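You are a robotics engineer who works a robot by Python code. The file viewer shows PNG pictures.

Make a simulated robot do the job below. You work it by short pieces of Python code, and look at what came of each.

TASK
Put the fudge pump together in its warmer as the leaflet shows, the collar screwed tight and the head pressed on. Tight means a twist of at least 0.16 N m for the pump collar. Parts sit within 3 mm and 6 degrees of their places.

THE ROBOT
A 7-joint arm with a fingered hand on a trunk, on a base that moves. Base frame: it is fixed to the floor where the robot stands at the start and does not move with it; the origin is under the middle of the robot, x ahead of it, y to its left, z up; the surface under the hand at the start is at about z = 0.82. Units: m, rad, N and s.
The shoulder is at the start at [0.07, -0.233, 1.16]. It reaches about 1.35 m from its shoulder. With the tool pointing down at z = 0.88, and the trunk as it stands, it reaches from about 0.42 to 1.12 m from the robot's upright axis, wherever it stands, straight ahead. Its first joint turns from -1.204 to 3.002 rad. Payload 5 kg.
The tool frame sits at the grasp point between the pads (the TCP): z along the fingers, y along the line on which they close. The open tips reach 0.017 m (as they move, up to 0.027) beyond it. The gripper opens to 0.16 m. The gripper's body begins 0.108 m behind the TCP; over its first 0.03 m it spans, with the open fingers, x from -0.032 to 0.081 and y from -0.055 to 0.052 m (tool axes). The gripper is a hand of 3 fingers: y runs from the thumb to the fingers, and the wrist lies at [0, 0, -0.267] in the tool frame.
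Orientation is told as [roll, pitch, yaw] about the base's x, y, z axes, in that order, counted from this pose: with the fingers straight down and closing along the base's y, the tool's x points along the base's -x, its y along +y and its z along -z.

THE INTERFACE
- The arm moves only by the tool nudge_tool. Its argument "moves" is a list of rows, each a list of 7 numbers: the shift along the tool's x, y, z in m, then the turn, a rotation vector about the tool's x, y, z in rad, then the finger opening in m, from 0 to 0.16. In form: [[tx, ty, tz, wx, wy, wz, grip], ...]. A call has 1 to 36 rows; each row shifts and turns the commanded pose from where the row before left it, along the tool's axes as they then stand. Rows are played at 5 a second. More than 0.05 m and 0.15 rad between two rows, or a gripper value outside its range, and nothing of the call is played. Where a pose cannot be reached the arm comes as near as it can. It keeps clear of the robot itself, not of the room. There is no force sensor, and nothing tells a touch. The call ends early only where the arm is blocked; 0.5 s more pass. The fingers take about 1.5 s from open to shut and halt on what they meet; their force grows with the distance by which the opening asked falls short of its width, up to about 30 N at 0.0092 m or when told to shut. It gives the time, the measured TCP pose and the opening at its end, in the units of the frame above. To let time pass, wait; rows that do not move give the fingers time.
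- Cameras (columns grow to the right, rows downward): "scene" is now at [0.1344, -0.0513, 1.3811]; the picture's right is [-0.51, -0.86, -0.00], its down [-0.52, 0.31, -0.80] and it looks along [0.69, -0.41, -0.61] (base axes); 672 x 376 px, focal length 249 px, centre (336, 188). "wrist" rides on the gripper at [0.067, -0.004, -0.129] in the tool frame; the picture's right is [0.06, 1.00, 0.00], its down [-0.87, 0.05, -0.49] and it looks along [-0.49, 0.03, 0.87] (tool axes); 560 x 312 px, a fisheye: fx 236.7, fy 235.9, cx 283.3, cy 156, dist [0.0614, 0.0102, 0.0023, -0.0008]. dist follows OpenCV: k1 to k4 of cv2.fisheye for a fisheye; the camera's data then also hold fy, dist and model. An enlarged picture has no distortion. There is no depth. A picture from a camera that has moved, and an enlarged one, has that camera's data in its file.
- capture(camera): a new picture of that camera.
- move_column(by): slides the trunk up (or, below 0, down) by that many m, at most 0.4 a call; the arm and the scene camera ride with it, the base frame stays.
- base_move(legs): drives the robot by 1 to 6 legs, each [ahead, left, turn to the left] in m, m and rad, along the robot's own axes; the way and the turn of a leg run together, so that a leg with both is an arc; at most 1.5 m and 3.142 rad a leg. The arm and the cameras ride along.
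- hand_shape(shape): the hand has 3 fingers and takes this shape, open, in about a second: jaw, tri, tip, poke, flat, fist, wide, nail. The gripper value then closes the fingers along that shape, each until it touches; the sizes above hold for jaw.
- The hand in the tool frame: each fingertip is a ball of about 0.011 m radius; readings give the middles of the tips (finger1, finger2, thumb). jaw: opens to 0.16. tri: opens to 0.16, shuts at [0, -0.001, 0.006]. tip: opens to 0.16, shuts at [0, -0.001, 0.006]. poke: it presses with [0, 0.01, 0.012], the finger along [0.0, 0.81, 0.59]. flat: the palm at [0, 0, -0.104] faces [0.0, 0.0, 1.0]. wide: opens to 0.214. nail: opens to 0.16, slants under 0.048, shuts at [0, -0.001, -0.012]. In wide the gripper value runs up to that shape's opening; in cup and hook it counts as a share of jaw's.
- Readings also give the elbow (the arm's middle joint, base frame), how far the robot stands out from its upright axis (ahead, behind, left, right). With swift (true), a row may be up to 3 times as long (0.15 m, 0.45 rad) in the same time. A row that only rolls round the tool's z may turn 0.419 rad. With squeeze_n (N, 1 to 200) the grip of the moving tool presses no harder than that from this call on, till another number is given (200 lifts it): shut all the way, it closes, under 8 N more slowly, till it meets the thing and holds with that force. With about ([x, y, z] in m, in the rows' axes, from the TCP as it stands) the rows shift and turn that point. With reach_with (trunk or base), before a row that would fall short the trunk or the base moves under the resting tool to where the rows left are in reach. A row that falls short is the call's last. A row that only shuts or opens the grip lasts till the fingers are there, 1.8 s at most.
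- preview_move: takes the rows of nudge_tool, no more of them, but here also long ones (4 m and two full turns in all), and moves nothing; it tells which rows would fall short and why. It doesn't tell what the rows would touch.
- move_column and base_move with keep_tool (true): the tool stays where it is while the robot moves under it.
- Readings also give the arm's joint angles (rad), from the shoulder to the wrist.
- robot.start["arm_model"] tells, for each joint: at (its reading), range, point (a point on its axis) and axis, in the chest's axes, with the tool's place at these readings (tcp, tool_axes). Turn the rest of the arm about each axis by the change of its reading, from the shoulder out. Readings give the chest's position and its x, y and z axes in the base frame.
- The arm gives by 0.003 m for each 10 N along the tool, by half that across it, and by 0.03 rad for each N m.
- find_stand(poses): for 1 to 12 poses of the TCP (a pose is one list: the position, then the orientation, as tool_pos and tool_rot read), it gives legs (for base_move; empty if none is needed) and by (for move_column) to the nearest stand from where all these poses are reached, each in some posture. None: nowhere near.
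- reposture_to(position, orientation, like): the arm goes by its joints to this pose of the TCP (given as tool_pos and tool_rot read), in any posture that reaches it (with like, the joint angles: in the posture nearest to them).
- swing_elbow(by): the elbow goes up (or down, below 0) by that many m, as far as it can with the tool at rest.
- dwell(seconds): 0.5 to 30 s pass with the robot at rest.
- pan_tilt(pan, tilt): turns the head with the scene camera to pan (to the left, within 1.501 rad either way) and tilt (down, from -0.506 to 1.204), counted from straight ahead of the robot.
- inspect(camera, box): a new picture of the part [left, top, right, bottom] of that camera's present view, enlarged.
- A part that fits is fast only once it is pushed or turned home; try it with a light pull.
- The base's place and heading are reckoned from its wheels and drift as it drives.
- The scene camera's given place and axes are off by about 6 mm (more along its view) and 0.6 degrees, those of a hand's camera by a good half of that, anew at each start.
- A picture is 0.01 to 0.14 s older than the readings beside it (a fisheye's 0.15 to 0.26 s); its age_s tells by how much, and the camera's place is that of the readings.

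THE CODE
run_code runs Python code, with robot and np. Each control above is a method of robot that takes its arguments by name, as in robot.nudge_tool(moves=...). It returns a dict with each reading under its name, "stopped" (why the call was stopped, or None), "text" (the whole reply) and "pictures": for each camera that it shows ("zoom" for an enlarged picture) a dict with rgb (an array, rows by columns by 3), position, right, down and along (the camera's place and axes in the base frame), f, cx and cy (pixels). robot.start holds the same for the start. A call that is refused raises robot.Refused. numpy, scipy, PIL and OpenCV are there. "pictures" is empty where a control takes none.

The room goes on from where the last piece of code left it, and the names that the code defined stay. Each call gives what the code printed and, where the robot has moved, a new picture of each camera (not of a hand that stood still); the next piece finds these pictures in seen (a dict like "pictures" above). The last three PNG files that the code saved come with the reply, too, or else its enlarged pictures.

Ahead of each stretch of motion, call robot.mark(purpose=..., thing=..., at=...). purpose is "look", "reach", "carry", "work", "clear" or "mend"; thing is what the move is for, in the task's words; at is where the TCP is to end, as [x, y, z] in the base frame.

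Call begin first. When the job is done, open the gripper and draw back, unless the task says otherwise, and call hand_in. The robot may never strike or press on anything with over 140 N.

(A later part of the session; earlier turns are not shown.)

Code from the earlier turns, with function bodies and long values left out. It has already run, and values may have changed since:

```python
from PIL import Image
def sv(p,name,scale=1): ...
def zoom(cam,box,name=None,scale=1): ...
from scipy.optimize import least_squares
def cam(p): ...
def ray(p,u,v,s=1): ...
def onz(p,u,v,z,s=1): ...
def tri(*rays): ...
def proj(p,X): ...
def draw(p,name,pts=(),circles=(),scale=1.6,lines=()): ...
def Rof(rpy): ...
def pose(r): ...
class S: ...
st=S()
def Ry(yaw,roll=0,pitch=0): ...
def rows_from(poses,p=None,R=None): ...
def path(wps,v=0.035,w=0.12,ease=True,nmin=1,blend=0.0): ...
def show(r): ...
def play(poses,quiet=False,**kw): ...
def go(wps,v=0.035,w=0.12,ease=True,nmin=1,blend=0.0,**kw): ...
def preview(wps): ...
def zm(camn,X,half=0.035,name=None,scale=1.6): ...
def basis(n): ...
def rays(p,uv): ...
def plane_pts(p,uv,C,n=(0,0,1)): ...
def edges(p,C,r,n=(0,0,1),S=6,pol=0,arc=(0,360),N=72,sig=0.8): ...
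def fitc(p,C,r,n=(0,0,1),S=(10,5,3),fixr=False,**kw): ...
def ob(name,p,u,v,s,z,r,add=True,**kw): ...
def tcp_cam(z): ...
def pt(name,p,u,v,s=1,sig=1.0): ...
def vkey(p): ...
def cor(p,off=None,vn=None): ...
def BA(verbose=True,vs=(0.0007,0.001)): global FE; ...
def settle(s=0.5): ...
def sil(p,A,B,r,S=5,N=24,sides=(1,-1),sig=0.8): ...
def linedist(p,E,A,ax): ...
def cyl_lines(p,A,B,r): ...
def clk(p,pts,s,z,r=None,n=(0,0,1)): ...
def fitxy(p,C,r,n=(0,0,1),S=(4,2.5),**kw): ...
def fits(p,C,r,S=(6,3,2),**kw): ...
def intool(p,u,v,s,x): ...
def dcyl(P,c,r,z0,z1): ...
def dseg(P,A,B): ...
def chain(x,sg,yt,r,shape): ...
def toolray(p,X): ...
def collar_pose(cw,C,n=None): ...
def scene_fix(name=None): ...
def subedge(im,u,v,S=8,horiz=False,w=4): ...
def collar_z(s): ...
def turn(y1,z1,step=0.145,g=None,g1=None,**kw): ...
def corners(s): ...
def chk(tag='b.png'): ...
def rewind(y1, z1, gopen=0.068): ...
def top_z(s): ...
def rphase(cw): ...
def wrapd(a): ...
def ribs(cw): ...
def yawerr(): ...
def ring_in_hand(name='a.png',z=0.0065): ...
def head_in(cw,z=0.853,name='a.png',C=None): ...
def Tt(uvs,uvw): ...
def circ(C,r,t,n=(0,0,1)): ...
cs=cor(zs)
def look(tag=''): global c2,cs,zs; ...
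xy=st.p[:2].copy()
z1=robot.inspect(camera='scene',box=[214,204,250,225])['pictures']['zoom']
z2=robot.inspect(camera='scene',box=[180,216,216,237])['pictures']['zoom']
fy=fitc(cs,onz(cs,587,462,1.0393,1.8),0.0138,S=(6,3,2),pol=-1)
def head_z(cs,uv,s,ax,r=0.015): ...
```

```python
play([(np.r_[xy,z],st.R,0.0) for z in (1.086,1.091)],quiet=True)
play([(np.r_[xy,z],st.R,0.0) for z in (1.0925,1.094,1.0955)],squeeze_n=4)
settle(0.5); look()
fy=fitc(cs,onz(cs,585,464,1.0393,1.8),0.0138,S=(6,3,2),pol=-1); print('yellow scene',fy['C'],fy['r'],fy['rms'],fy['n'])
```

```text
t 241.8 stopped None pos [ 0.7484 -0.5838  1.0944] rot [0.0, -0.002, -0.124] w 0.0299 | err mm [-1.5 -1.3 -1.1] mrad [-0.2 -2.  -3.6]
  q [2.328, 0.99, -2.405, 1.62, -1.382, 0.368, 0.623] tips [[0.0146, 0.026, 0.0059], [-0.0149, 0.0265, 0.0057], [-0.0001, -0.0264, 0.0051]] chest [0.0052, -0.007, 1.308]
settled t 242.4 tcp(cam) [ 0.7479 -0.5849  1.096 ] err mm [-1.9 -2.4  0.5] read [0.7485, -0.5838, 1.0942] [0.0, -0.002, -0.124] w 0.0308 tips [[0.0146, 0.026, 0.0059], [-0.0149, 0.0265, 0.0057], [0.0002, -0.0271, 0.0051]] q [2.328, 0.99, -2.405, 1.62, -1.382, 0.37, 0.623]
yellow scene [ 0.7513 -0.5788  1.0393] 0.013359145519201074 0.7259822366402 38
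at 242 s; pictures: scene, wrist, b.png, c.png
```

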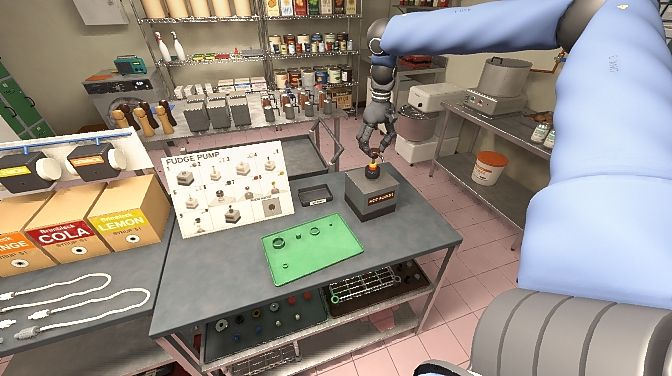

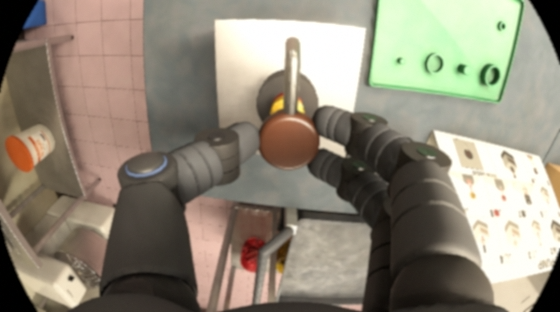

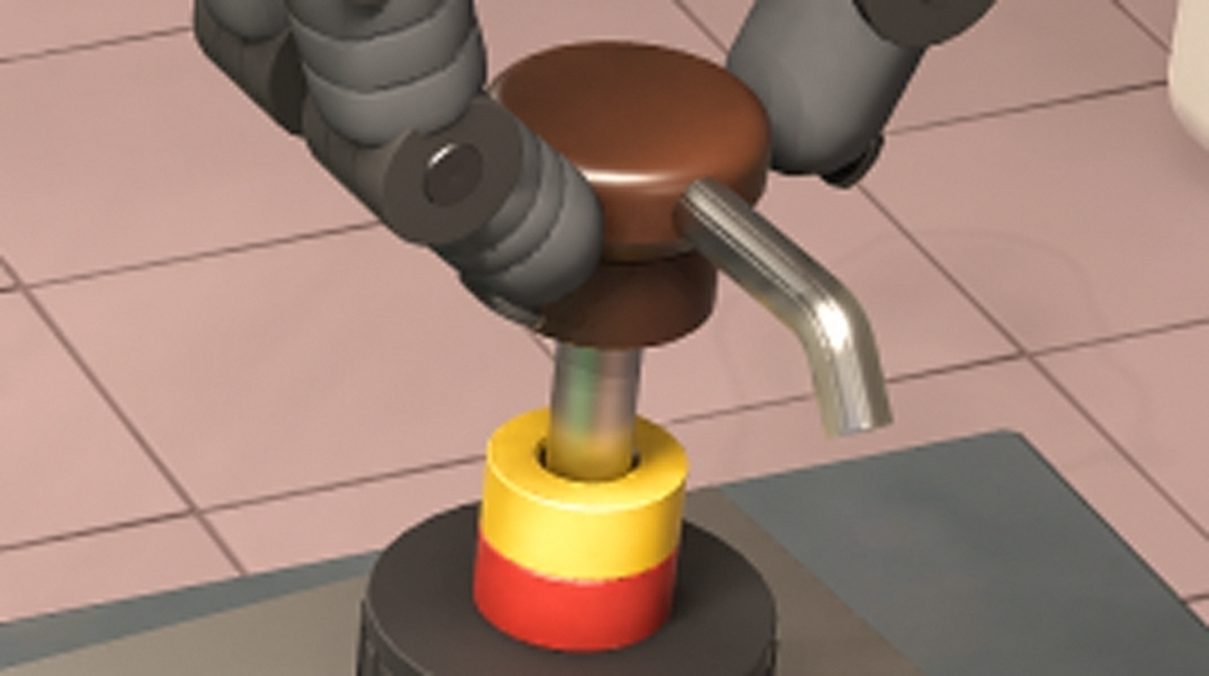

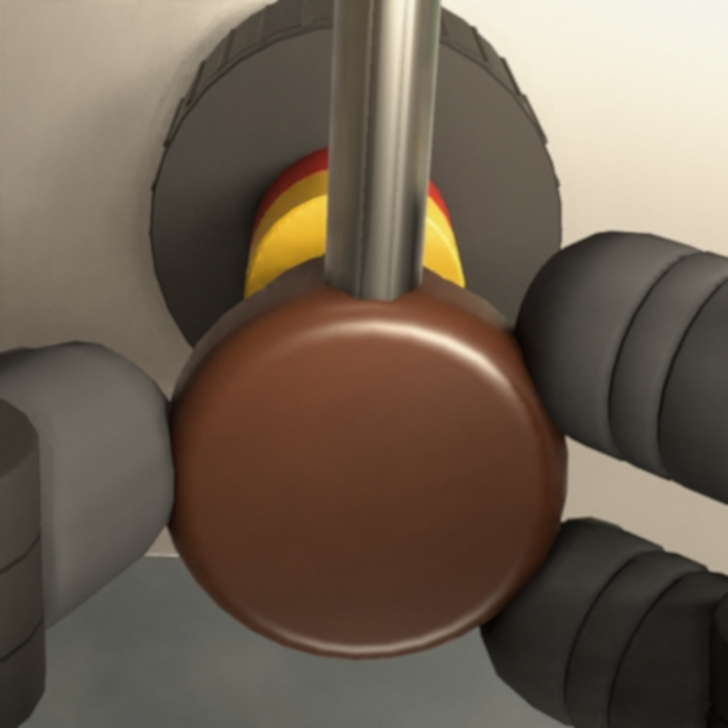

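```python
play([(np.r_[xy,z],st.R,0.0) for z in (1.0965,1.0975,1.0985)],squeeze_n=2.5)
settle(0.5); look()
```

```text
t 243.6 stopped None pos [ 0.7485 -0.5851  1.0976] rot [0.0, -0.002, -0.124] w 0.0314 | err mm [-1.4 -2.6 -0.9] mrad [-0.2 -2.  -3.6]
  q [2.332, 0.99, -2.403, 1.618, -1.388, 0.372, 0.621] tips [[0.0146, 0.026, 0.0059], [-0.0153, 0.0274, 0.0051], [0.0002, -0.0271, 0.0051]] chest [0.0052, -0.007, 1.308]
settled t 244.2 tcp(cam) [ 0.7492 -0.5847  1.0988] err mm [-0.6 -2.2  0.3] read [0.7485, -0.5851, 1.0975] [0.0, -0.002, -0.124] w 0.0314 tips [[0.0146, 0.026, 0.0059], [-0.0153, 0.0274, 0.0051], [0.0002, -0.0271, 0.0051]] q [2.332, 0.99, -2.403, 1.618, -1.388, 0.372, 0.621]
at 244 s; pictures: scene, wrist, b.png, c.png
```

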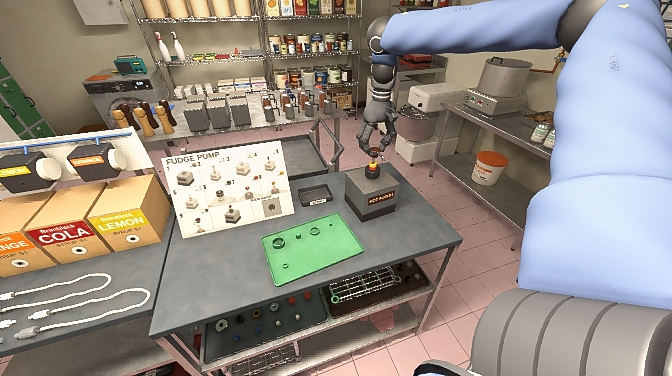

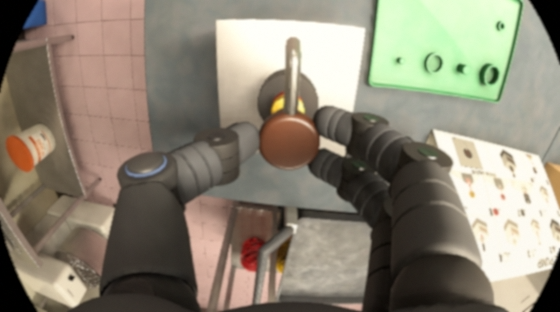

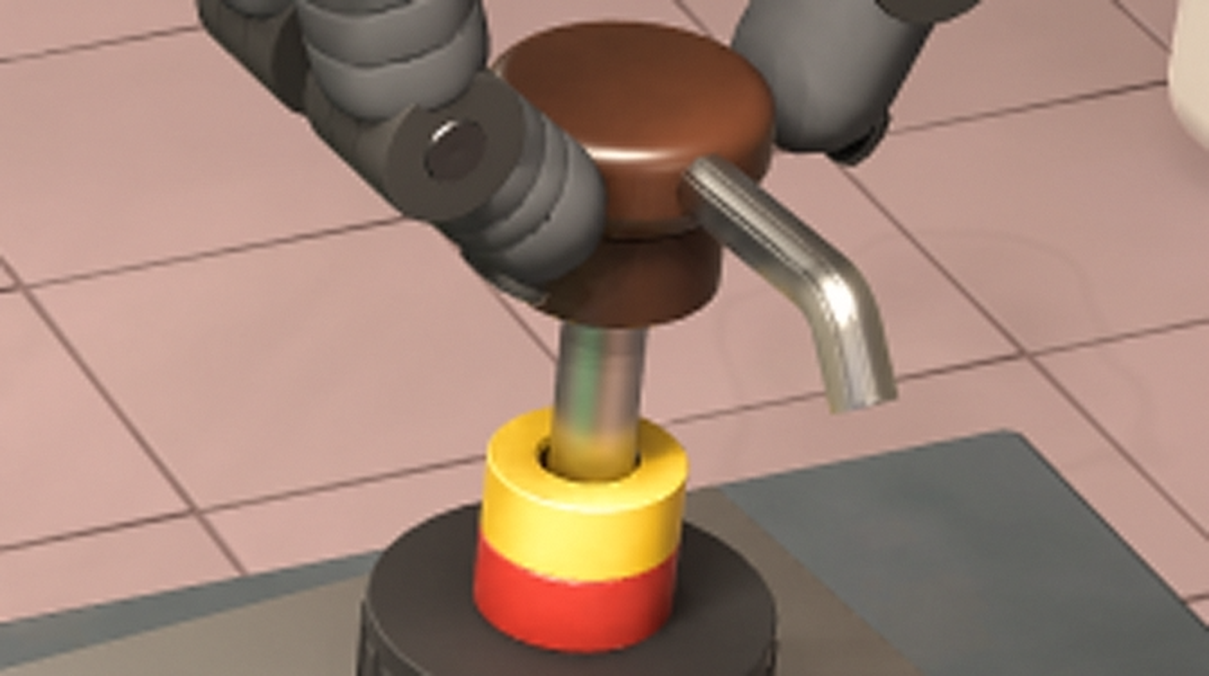

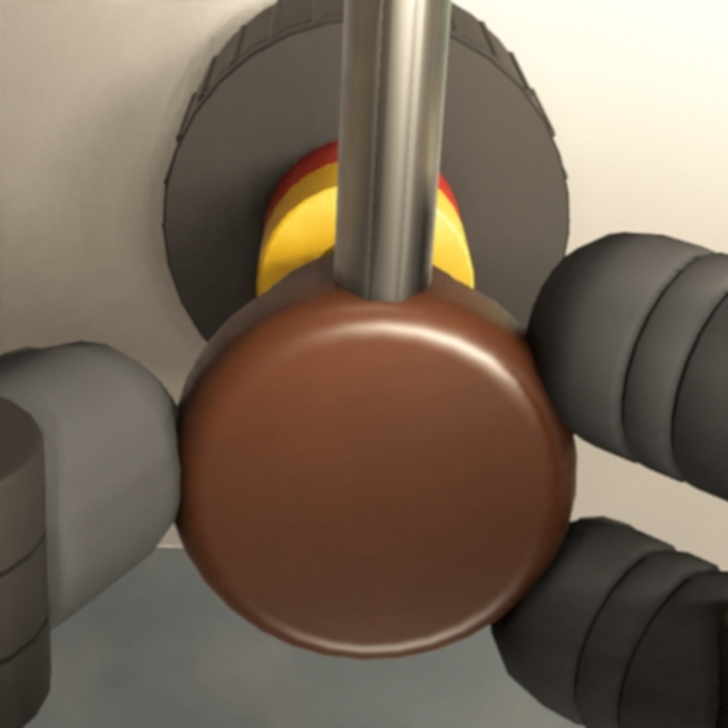

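```python
play([(np.r_[xy,z],st.R,0.0) for z in (1.102,1.106,1.110,1.1135)],squeeze_n=4)
st.pc,st.Rc=pose(st.last)
zs=zm('scene',np.array([0.7497,-0.5808,1.07]),0.05,'b.png',1.8); cs=cor(zs)
fy=fitc(cs,np.array([0.7517,-0.5798,1.0393]),0.0138,S=(8,4,2),pol=-1); ax=fy['C'][:2]; print(fy['C'],fy['r'])
draw(cs,'a.png',scale=1.8,circles=[(np.r_[ax,1.0393],0.0138),(np.r_[ax,1.0775],0.0058)])
```

```text
t 245.5 stopped None pos [ 0.7471 -0.5849  1.1136] rot [0.0, -0.002, -0.124] w 0.0314 | err mm [-2.8 -2.4  0.1] mrad [-0.2 -2.  -3.6]
  q [2.346, 0.986, -2.395, 1.611, -1.41, 0.382, 0.613] tips [[0.0146, 0.026, 0.0059], [-0.0149, 0.0254, 0.0061], [0.0002, -0.0271, 0.0051]] chest [0.0051, -0.0071, 1.308]
[ 0.7518 -0.5793  1.0393] 0.01395545842805106
at 246 s; pictures: scene, wrist, b.png, a.png
```

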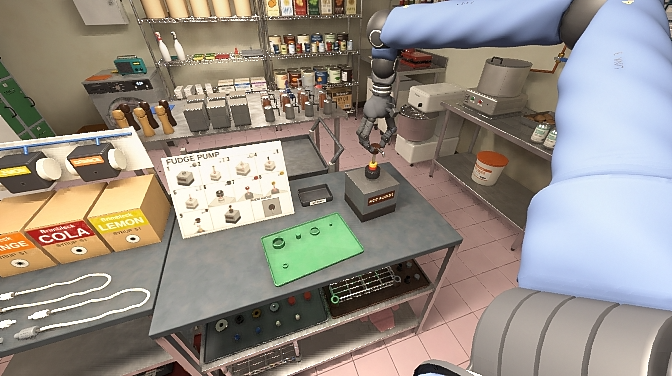

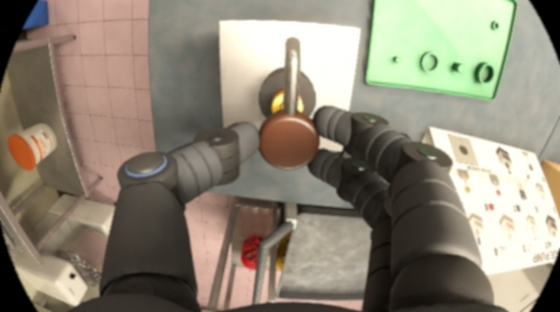

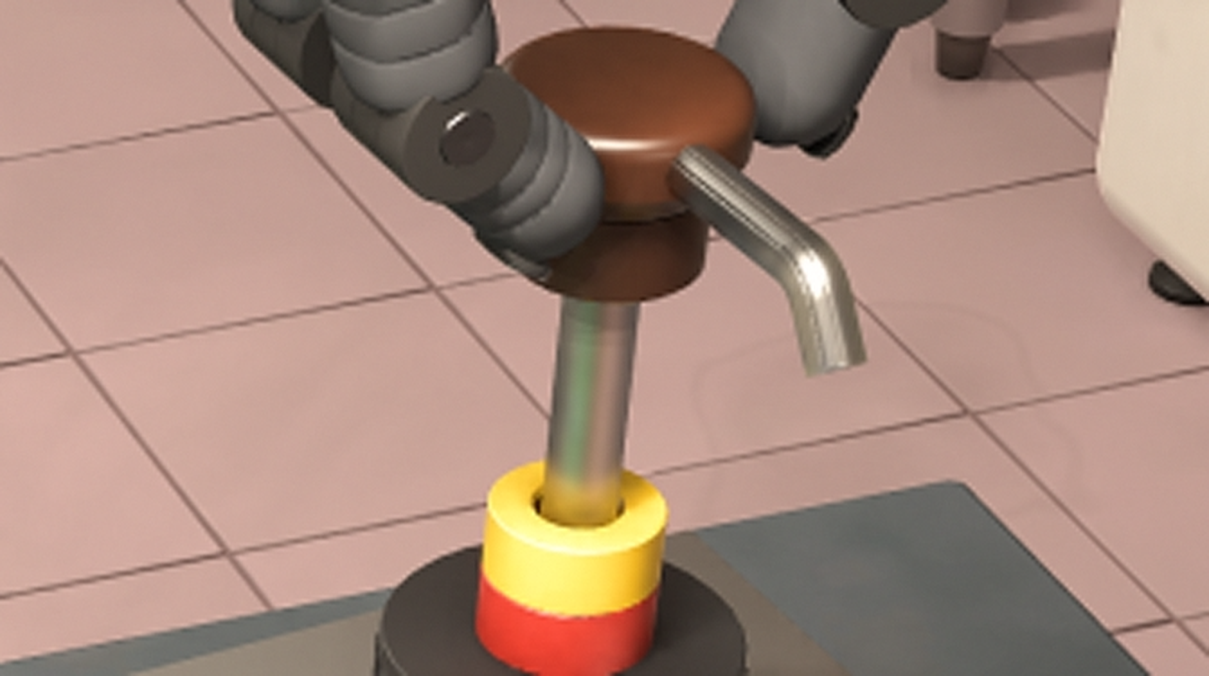

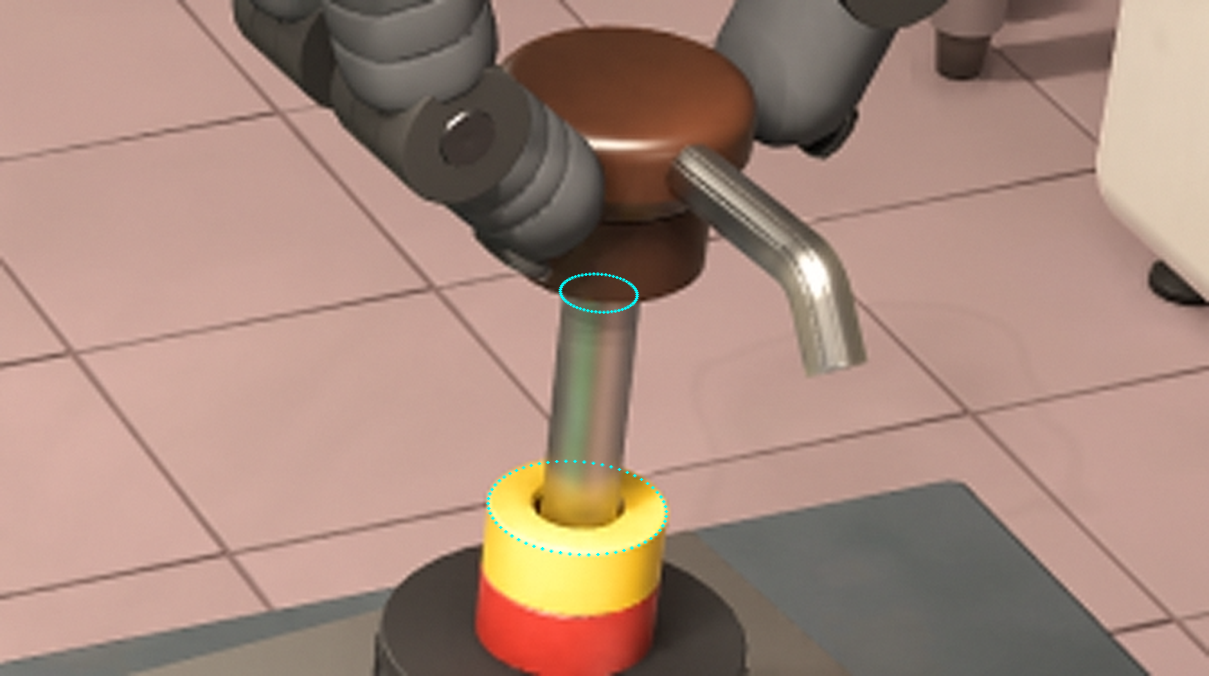

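```python
robot.mark(purpose='work',thing='head',at=[0.7503,-0.582,1.0915])
xy2=xy+np.array([0.0004,0.0005])
play([(np.r_[xy2,z],st.R,0.0) for z in (1.109,1.103,1.098,1.0945,1.0925,1.0912)])
settle(0.5); look()
cw=cor(zm('wrist',st.pc+st.Rc@[0.028,0.003,0.02],0.075,'a.png'))
```

```text
t 247.7 stopped None pos [ 0.7491 -0.5836  1.0934] rot [0.002, -0.002, -0.124] w 0.0315 | err mm [-1.2 -1.6  2.2] mrad [ 1.7 -2.2 -3.6]
  q [2.321, 0.991, -2.405, 1.62, -1.375, 0.367, 0.625] tips [[0.0146, 0.026, 0.0059], [-0.0149, 0.0254, 0.0061], [0.0002, -0.0271, 0.0051]] chest [0.0043, -0.0064, 1.3096]
settled t 248.2 tcp(cam) [ 0.7499 -0.584   1.0924] err mm [-0.4 -2.   1.2] read [0.7493, -0.5836, 1.0934] [0.002, -0.002, -0.124] w 0.0315 tips [[0.0146, 0.026, 0.0059], [-0.0149, 0.0254, 0.0061], [0.0002, -0.0271, 0.0051]] q [2.321, 0.991, -2.405, 1.62, -1.375, 0.367, 0.625]
at 248 s; pictures: scene, wrist, b.png, c.png, a.png
```

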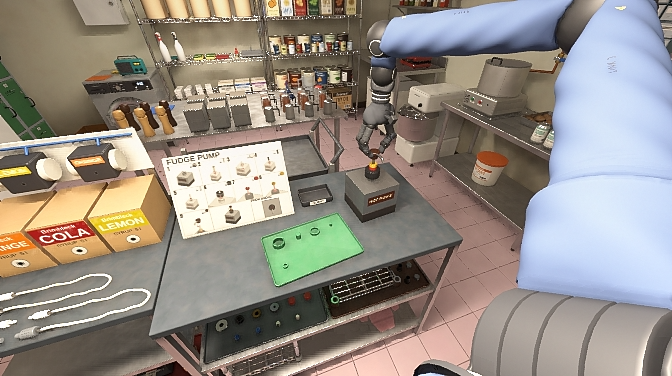

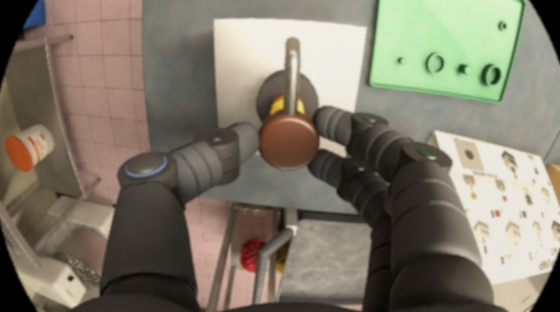

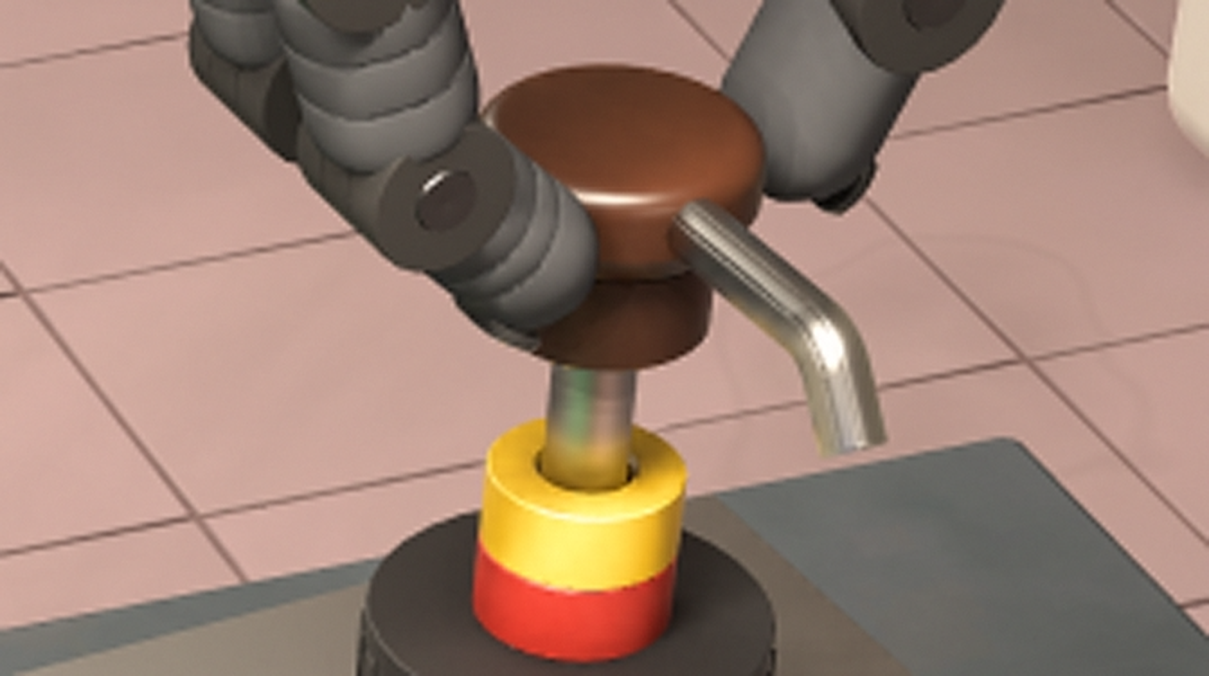

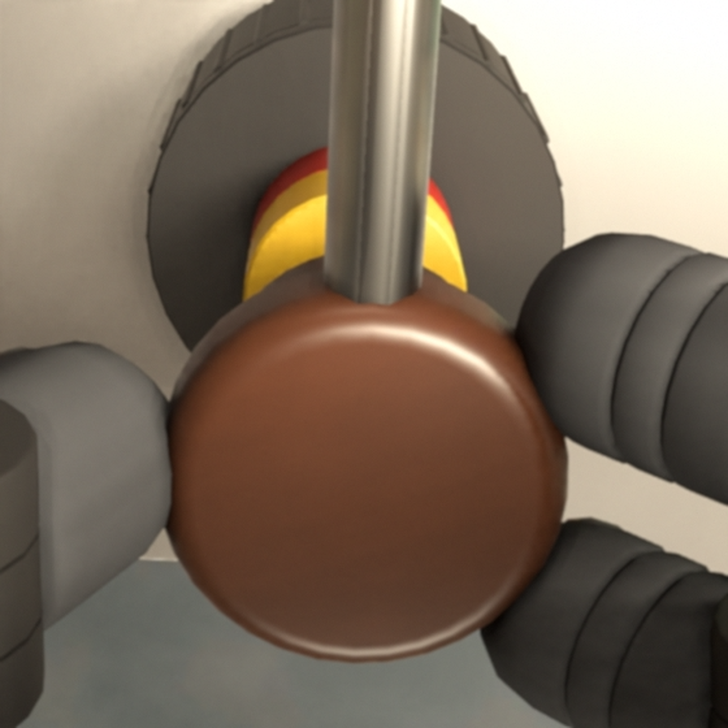

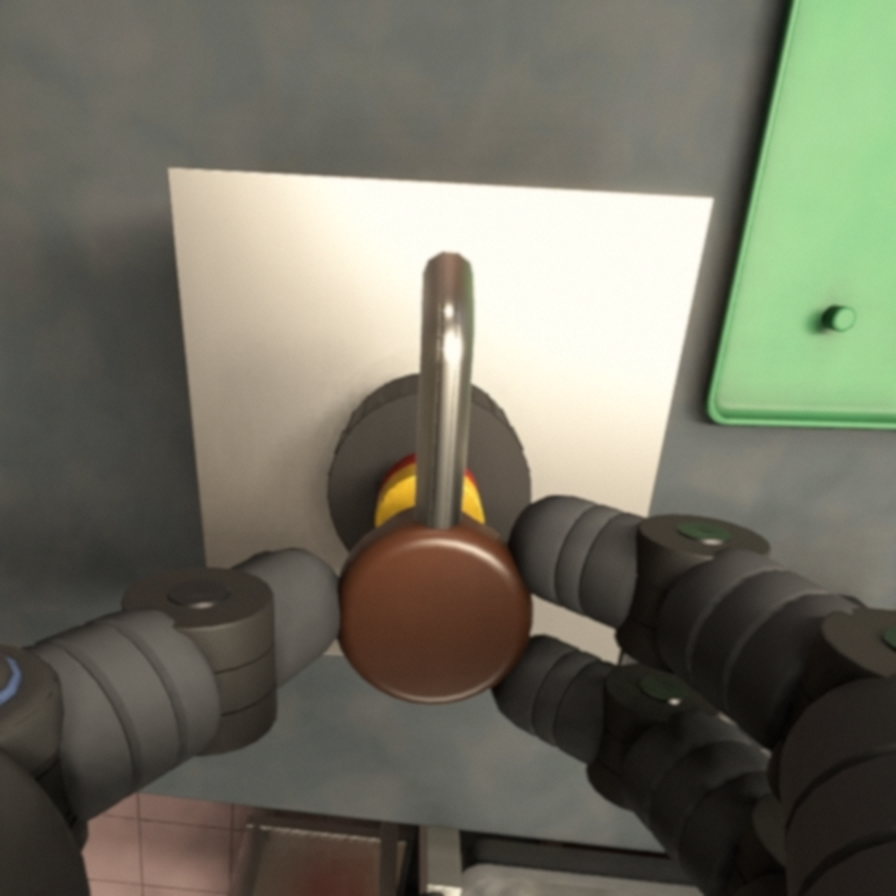

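```python
END=np.array([0.70,-0.50,1.20])
robot.mark(purpose='clear',thing='head',at=[float(v) for v in END])
play([(st.p,st.R,0.06)],quiet=True,squeeze_n=200)
r=go([(np.r_[xy2,1.16],None,0.075),(END,None,0.08)],v=0.03,blend=0.03)
settle(0.5)
zs=zm('scene',np.array([0.7497,-0.5808,1.03]),0.075,'b.png',1.8); cs=cor(zs)
cw=cor(zm('wrist',np.array([0.74,-0.58,1.02]),0.11,'a.png'))
z3=zm('scene',np.array([0.7497,-0.5808,1.06]),0.045,'c.png',1.8)
```

```text
t 251.5 stopped None pos [ 0.6977 -0.503   1.1991] rot [-0.001, -0.007, -0.126] w 0.0786 | err mm [-2.3 -3.  -0.9] mrad [-1.9 -6.8 -5.6]
  q [2.515, 0.946, -2.398, 1.794, -1.463, 0.475, 0.78] tips [[0.0149, 0.0498, 0.0063], [-0.0158, 0.0503, 0.0061], [0.0, -0.0516, 0.0054]] chest [0.0042, -0.0059, 1.3095]
settled t 252.0 tcp(cam) [ 0.6992 -0.5018  1.1994] err mm [-0.8 -1.8 -0.6] read [0.6977, -0.5031, 1.1988] [-0.001, -0.003, -0.125] w 0.0786 tips [[0.0149, 0.0498, 0.0063], [-0.0158, 0.0503, 0.0061], [0.0, -0.0516, 0.0054]] q [2.515, 0.944, -2.398, 1.794, -1.464, 0.476, 0.778]
at 252 s; pictures: scene, wrist, b.png, a.png, c.png
```

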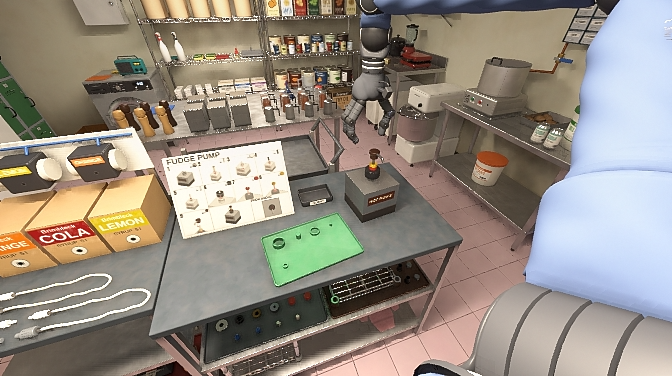

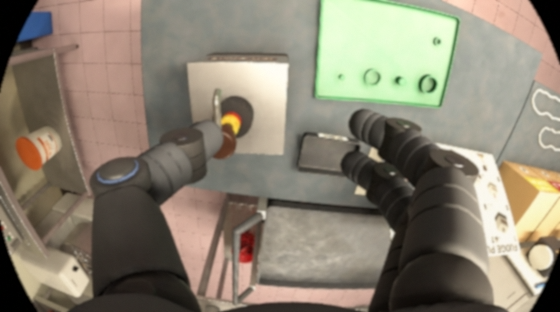

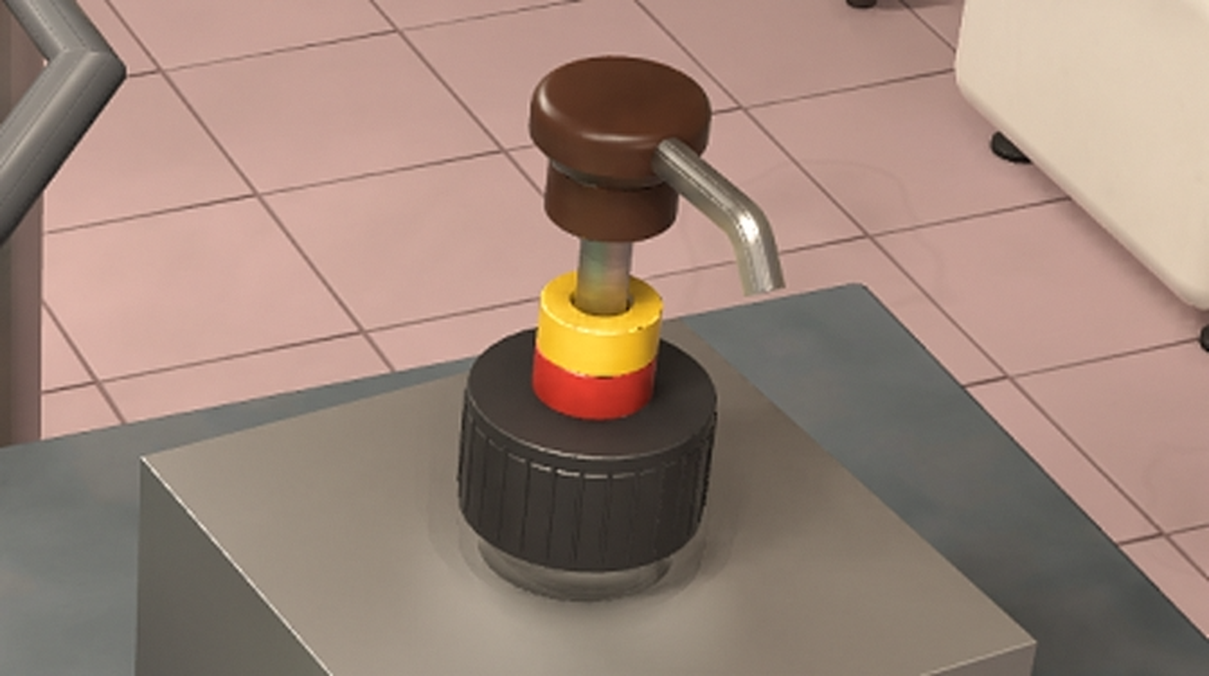

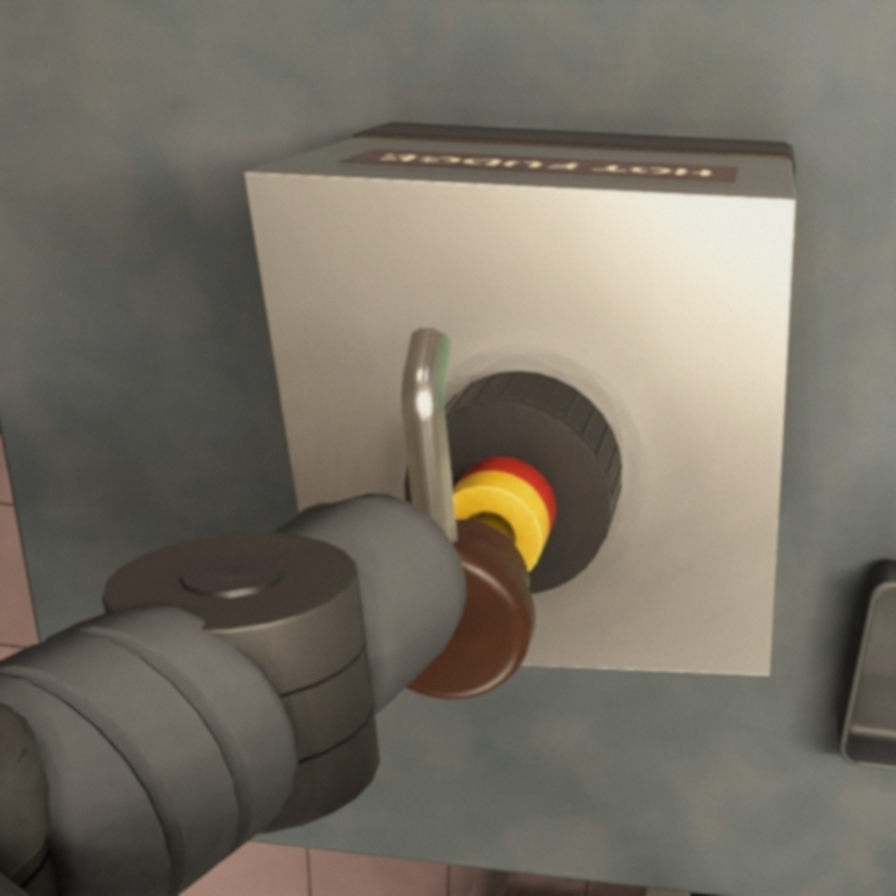

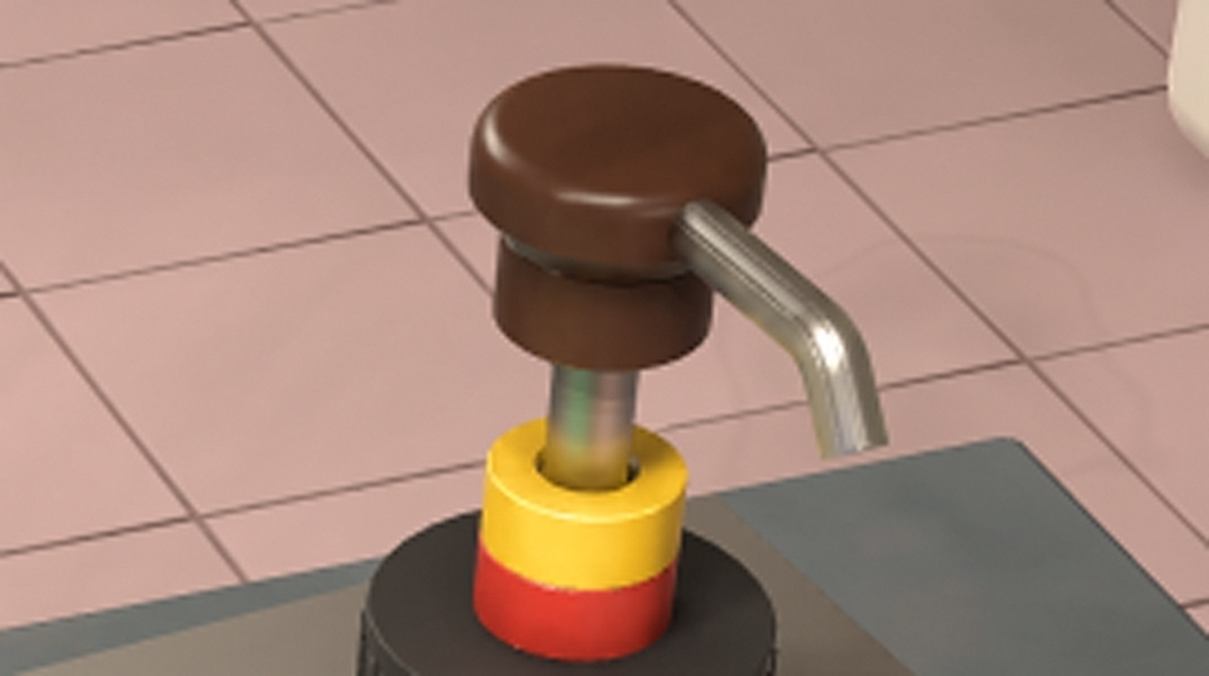

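```python
A=onz(cw,246,172,0.971,1.6);B=onz(cw,796,199,0.971,1.6); print('front normal',np.degrees(np.arctan2(*(B-A)[[1,0]]))+90, A,B)
A=onz(cw,432,495,1.0865,1.6);B=onz(cw,424,405,1.0865,1.6); print('spout',np.degrees(np.arctan2(*(B-A)[[1,0]])),A,B)
c3=cor(z3)
fy=fitc(c3,onz(c3,587,470,1.0393,1.8),0.0138,S=(6,3,2),pol=-1)
print('head bottom',head_z(c3,[(497,305),(520,347),(560,365),(610,371),(660,365),(695,347),(711,320)],1.8,fy['C'][:2]))
z=robot.inspect(camera='scene',box=[150,135,320,240])['pictures']['zoom']; sv(z,'a.png',2.0)
z=robot.inspect(camera='scene',box=[230,140,480,300])['pictures']['zoom']; sv(z,'b.png',1.8)
Image.fromarray(robot.start['pictures']['scene']['rgb']).resize((1344,752),Image.LANCZOS).save('c.png')
```

```text
front normal 173.77781375791602 [ 0.6638 -0.6476  0.971 ] [ 0.6805 -0.4941  0.971 ]
spout 173.08313576457337 [ 0.7202 -0.5772  1.0865] [ 0.7005 -0.5748  1.0865]
head bottom (array([ 1.0639, -0.0002]), array([-0.64, -0.06,  0.26,  0.04, -0.11, -0.42, -0.16]))
at 252 s; pictures: a.png, b.png, c.png
```

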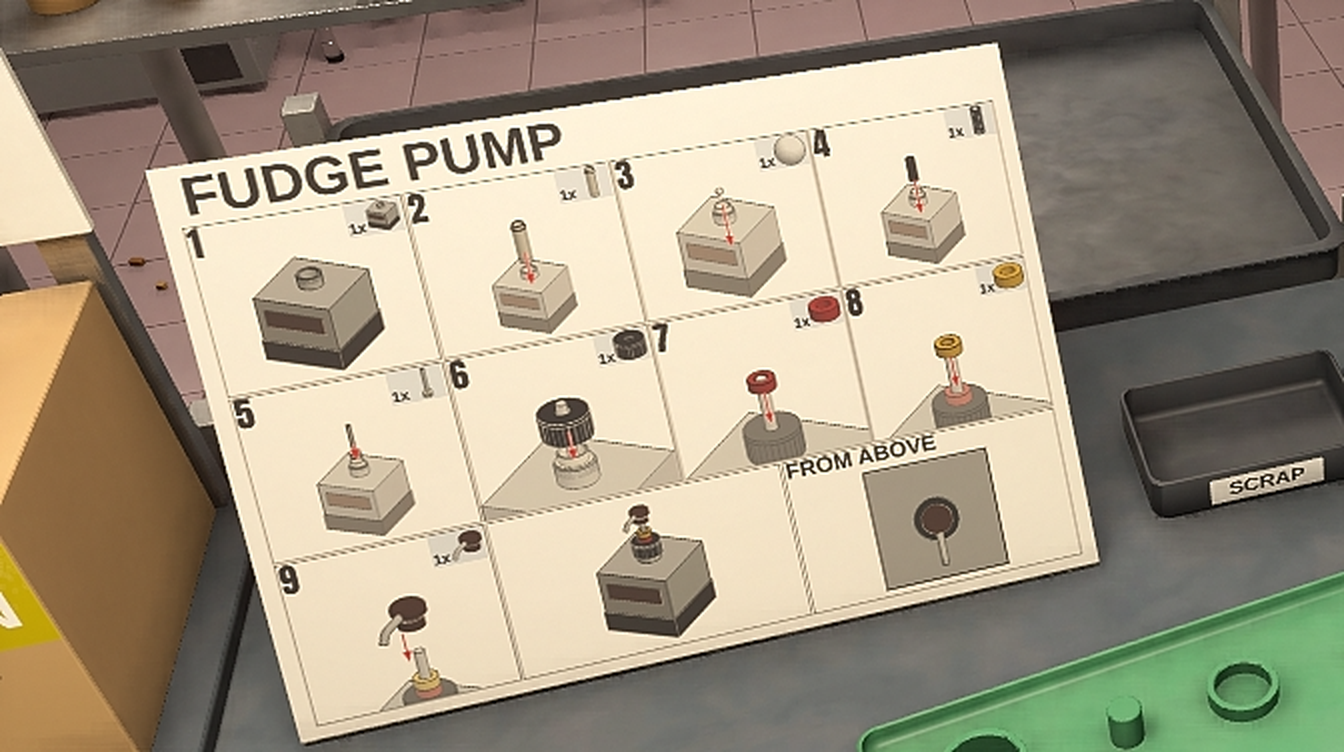

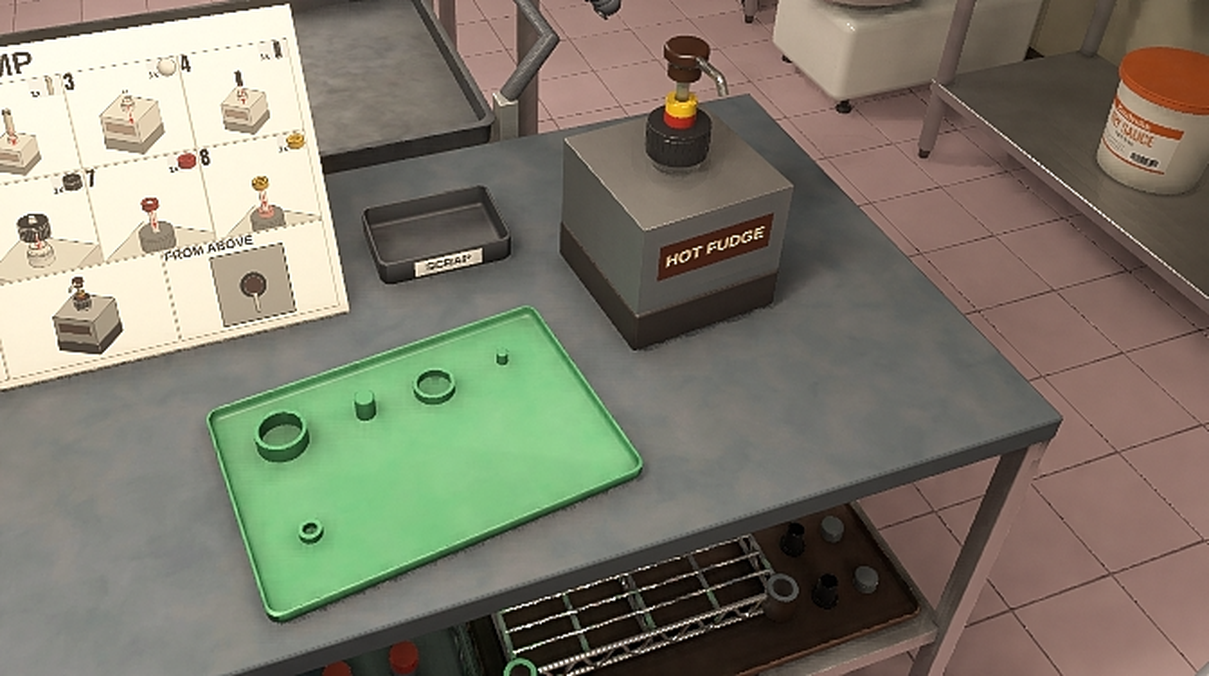

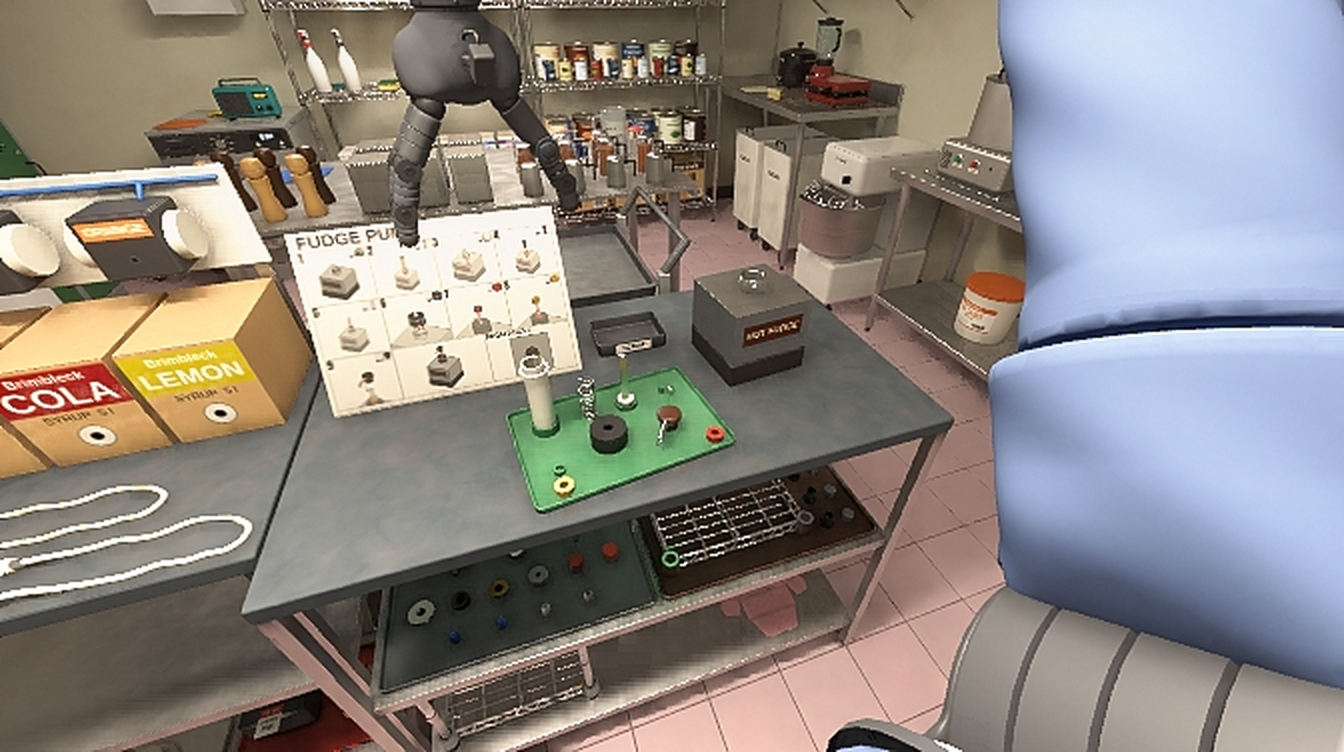

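Request:
hand_in()

```text
Handed in.
```

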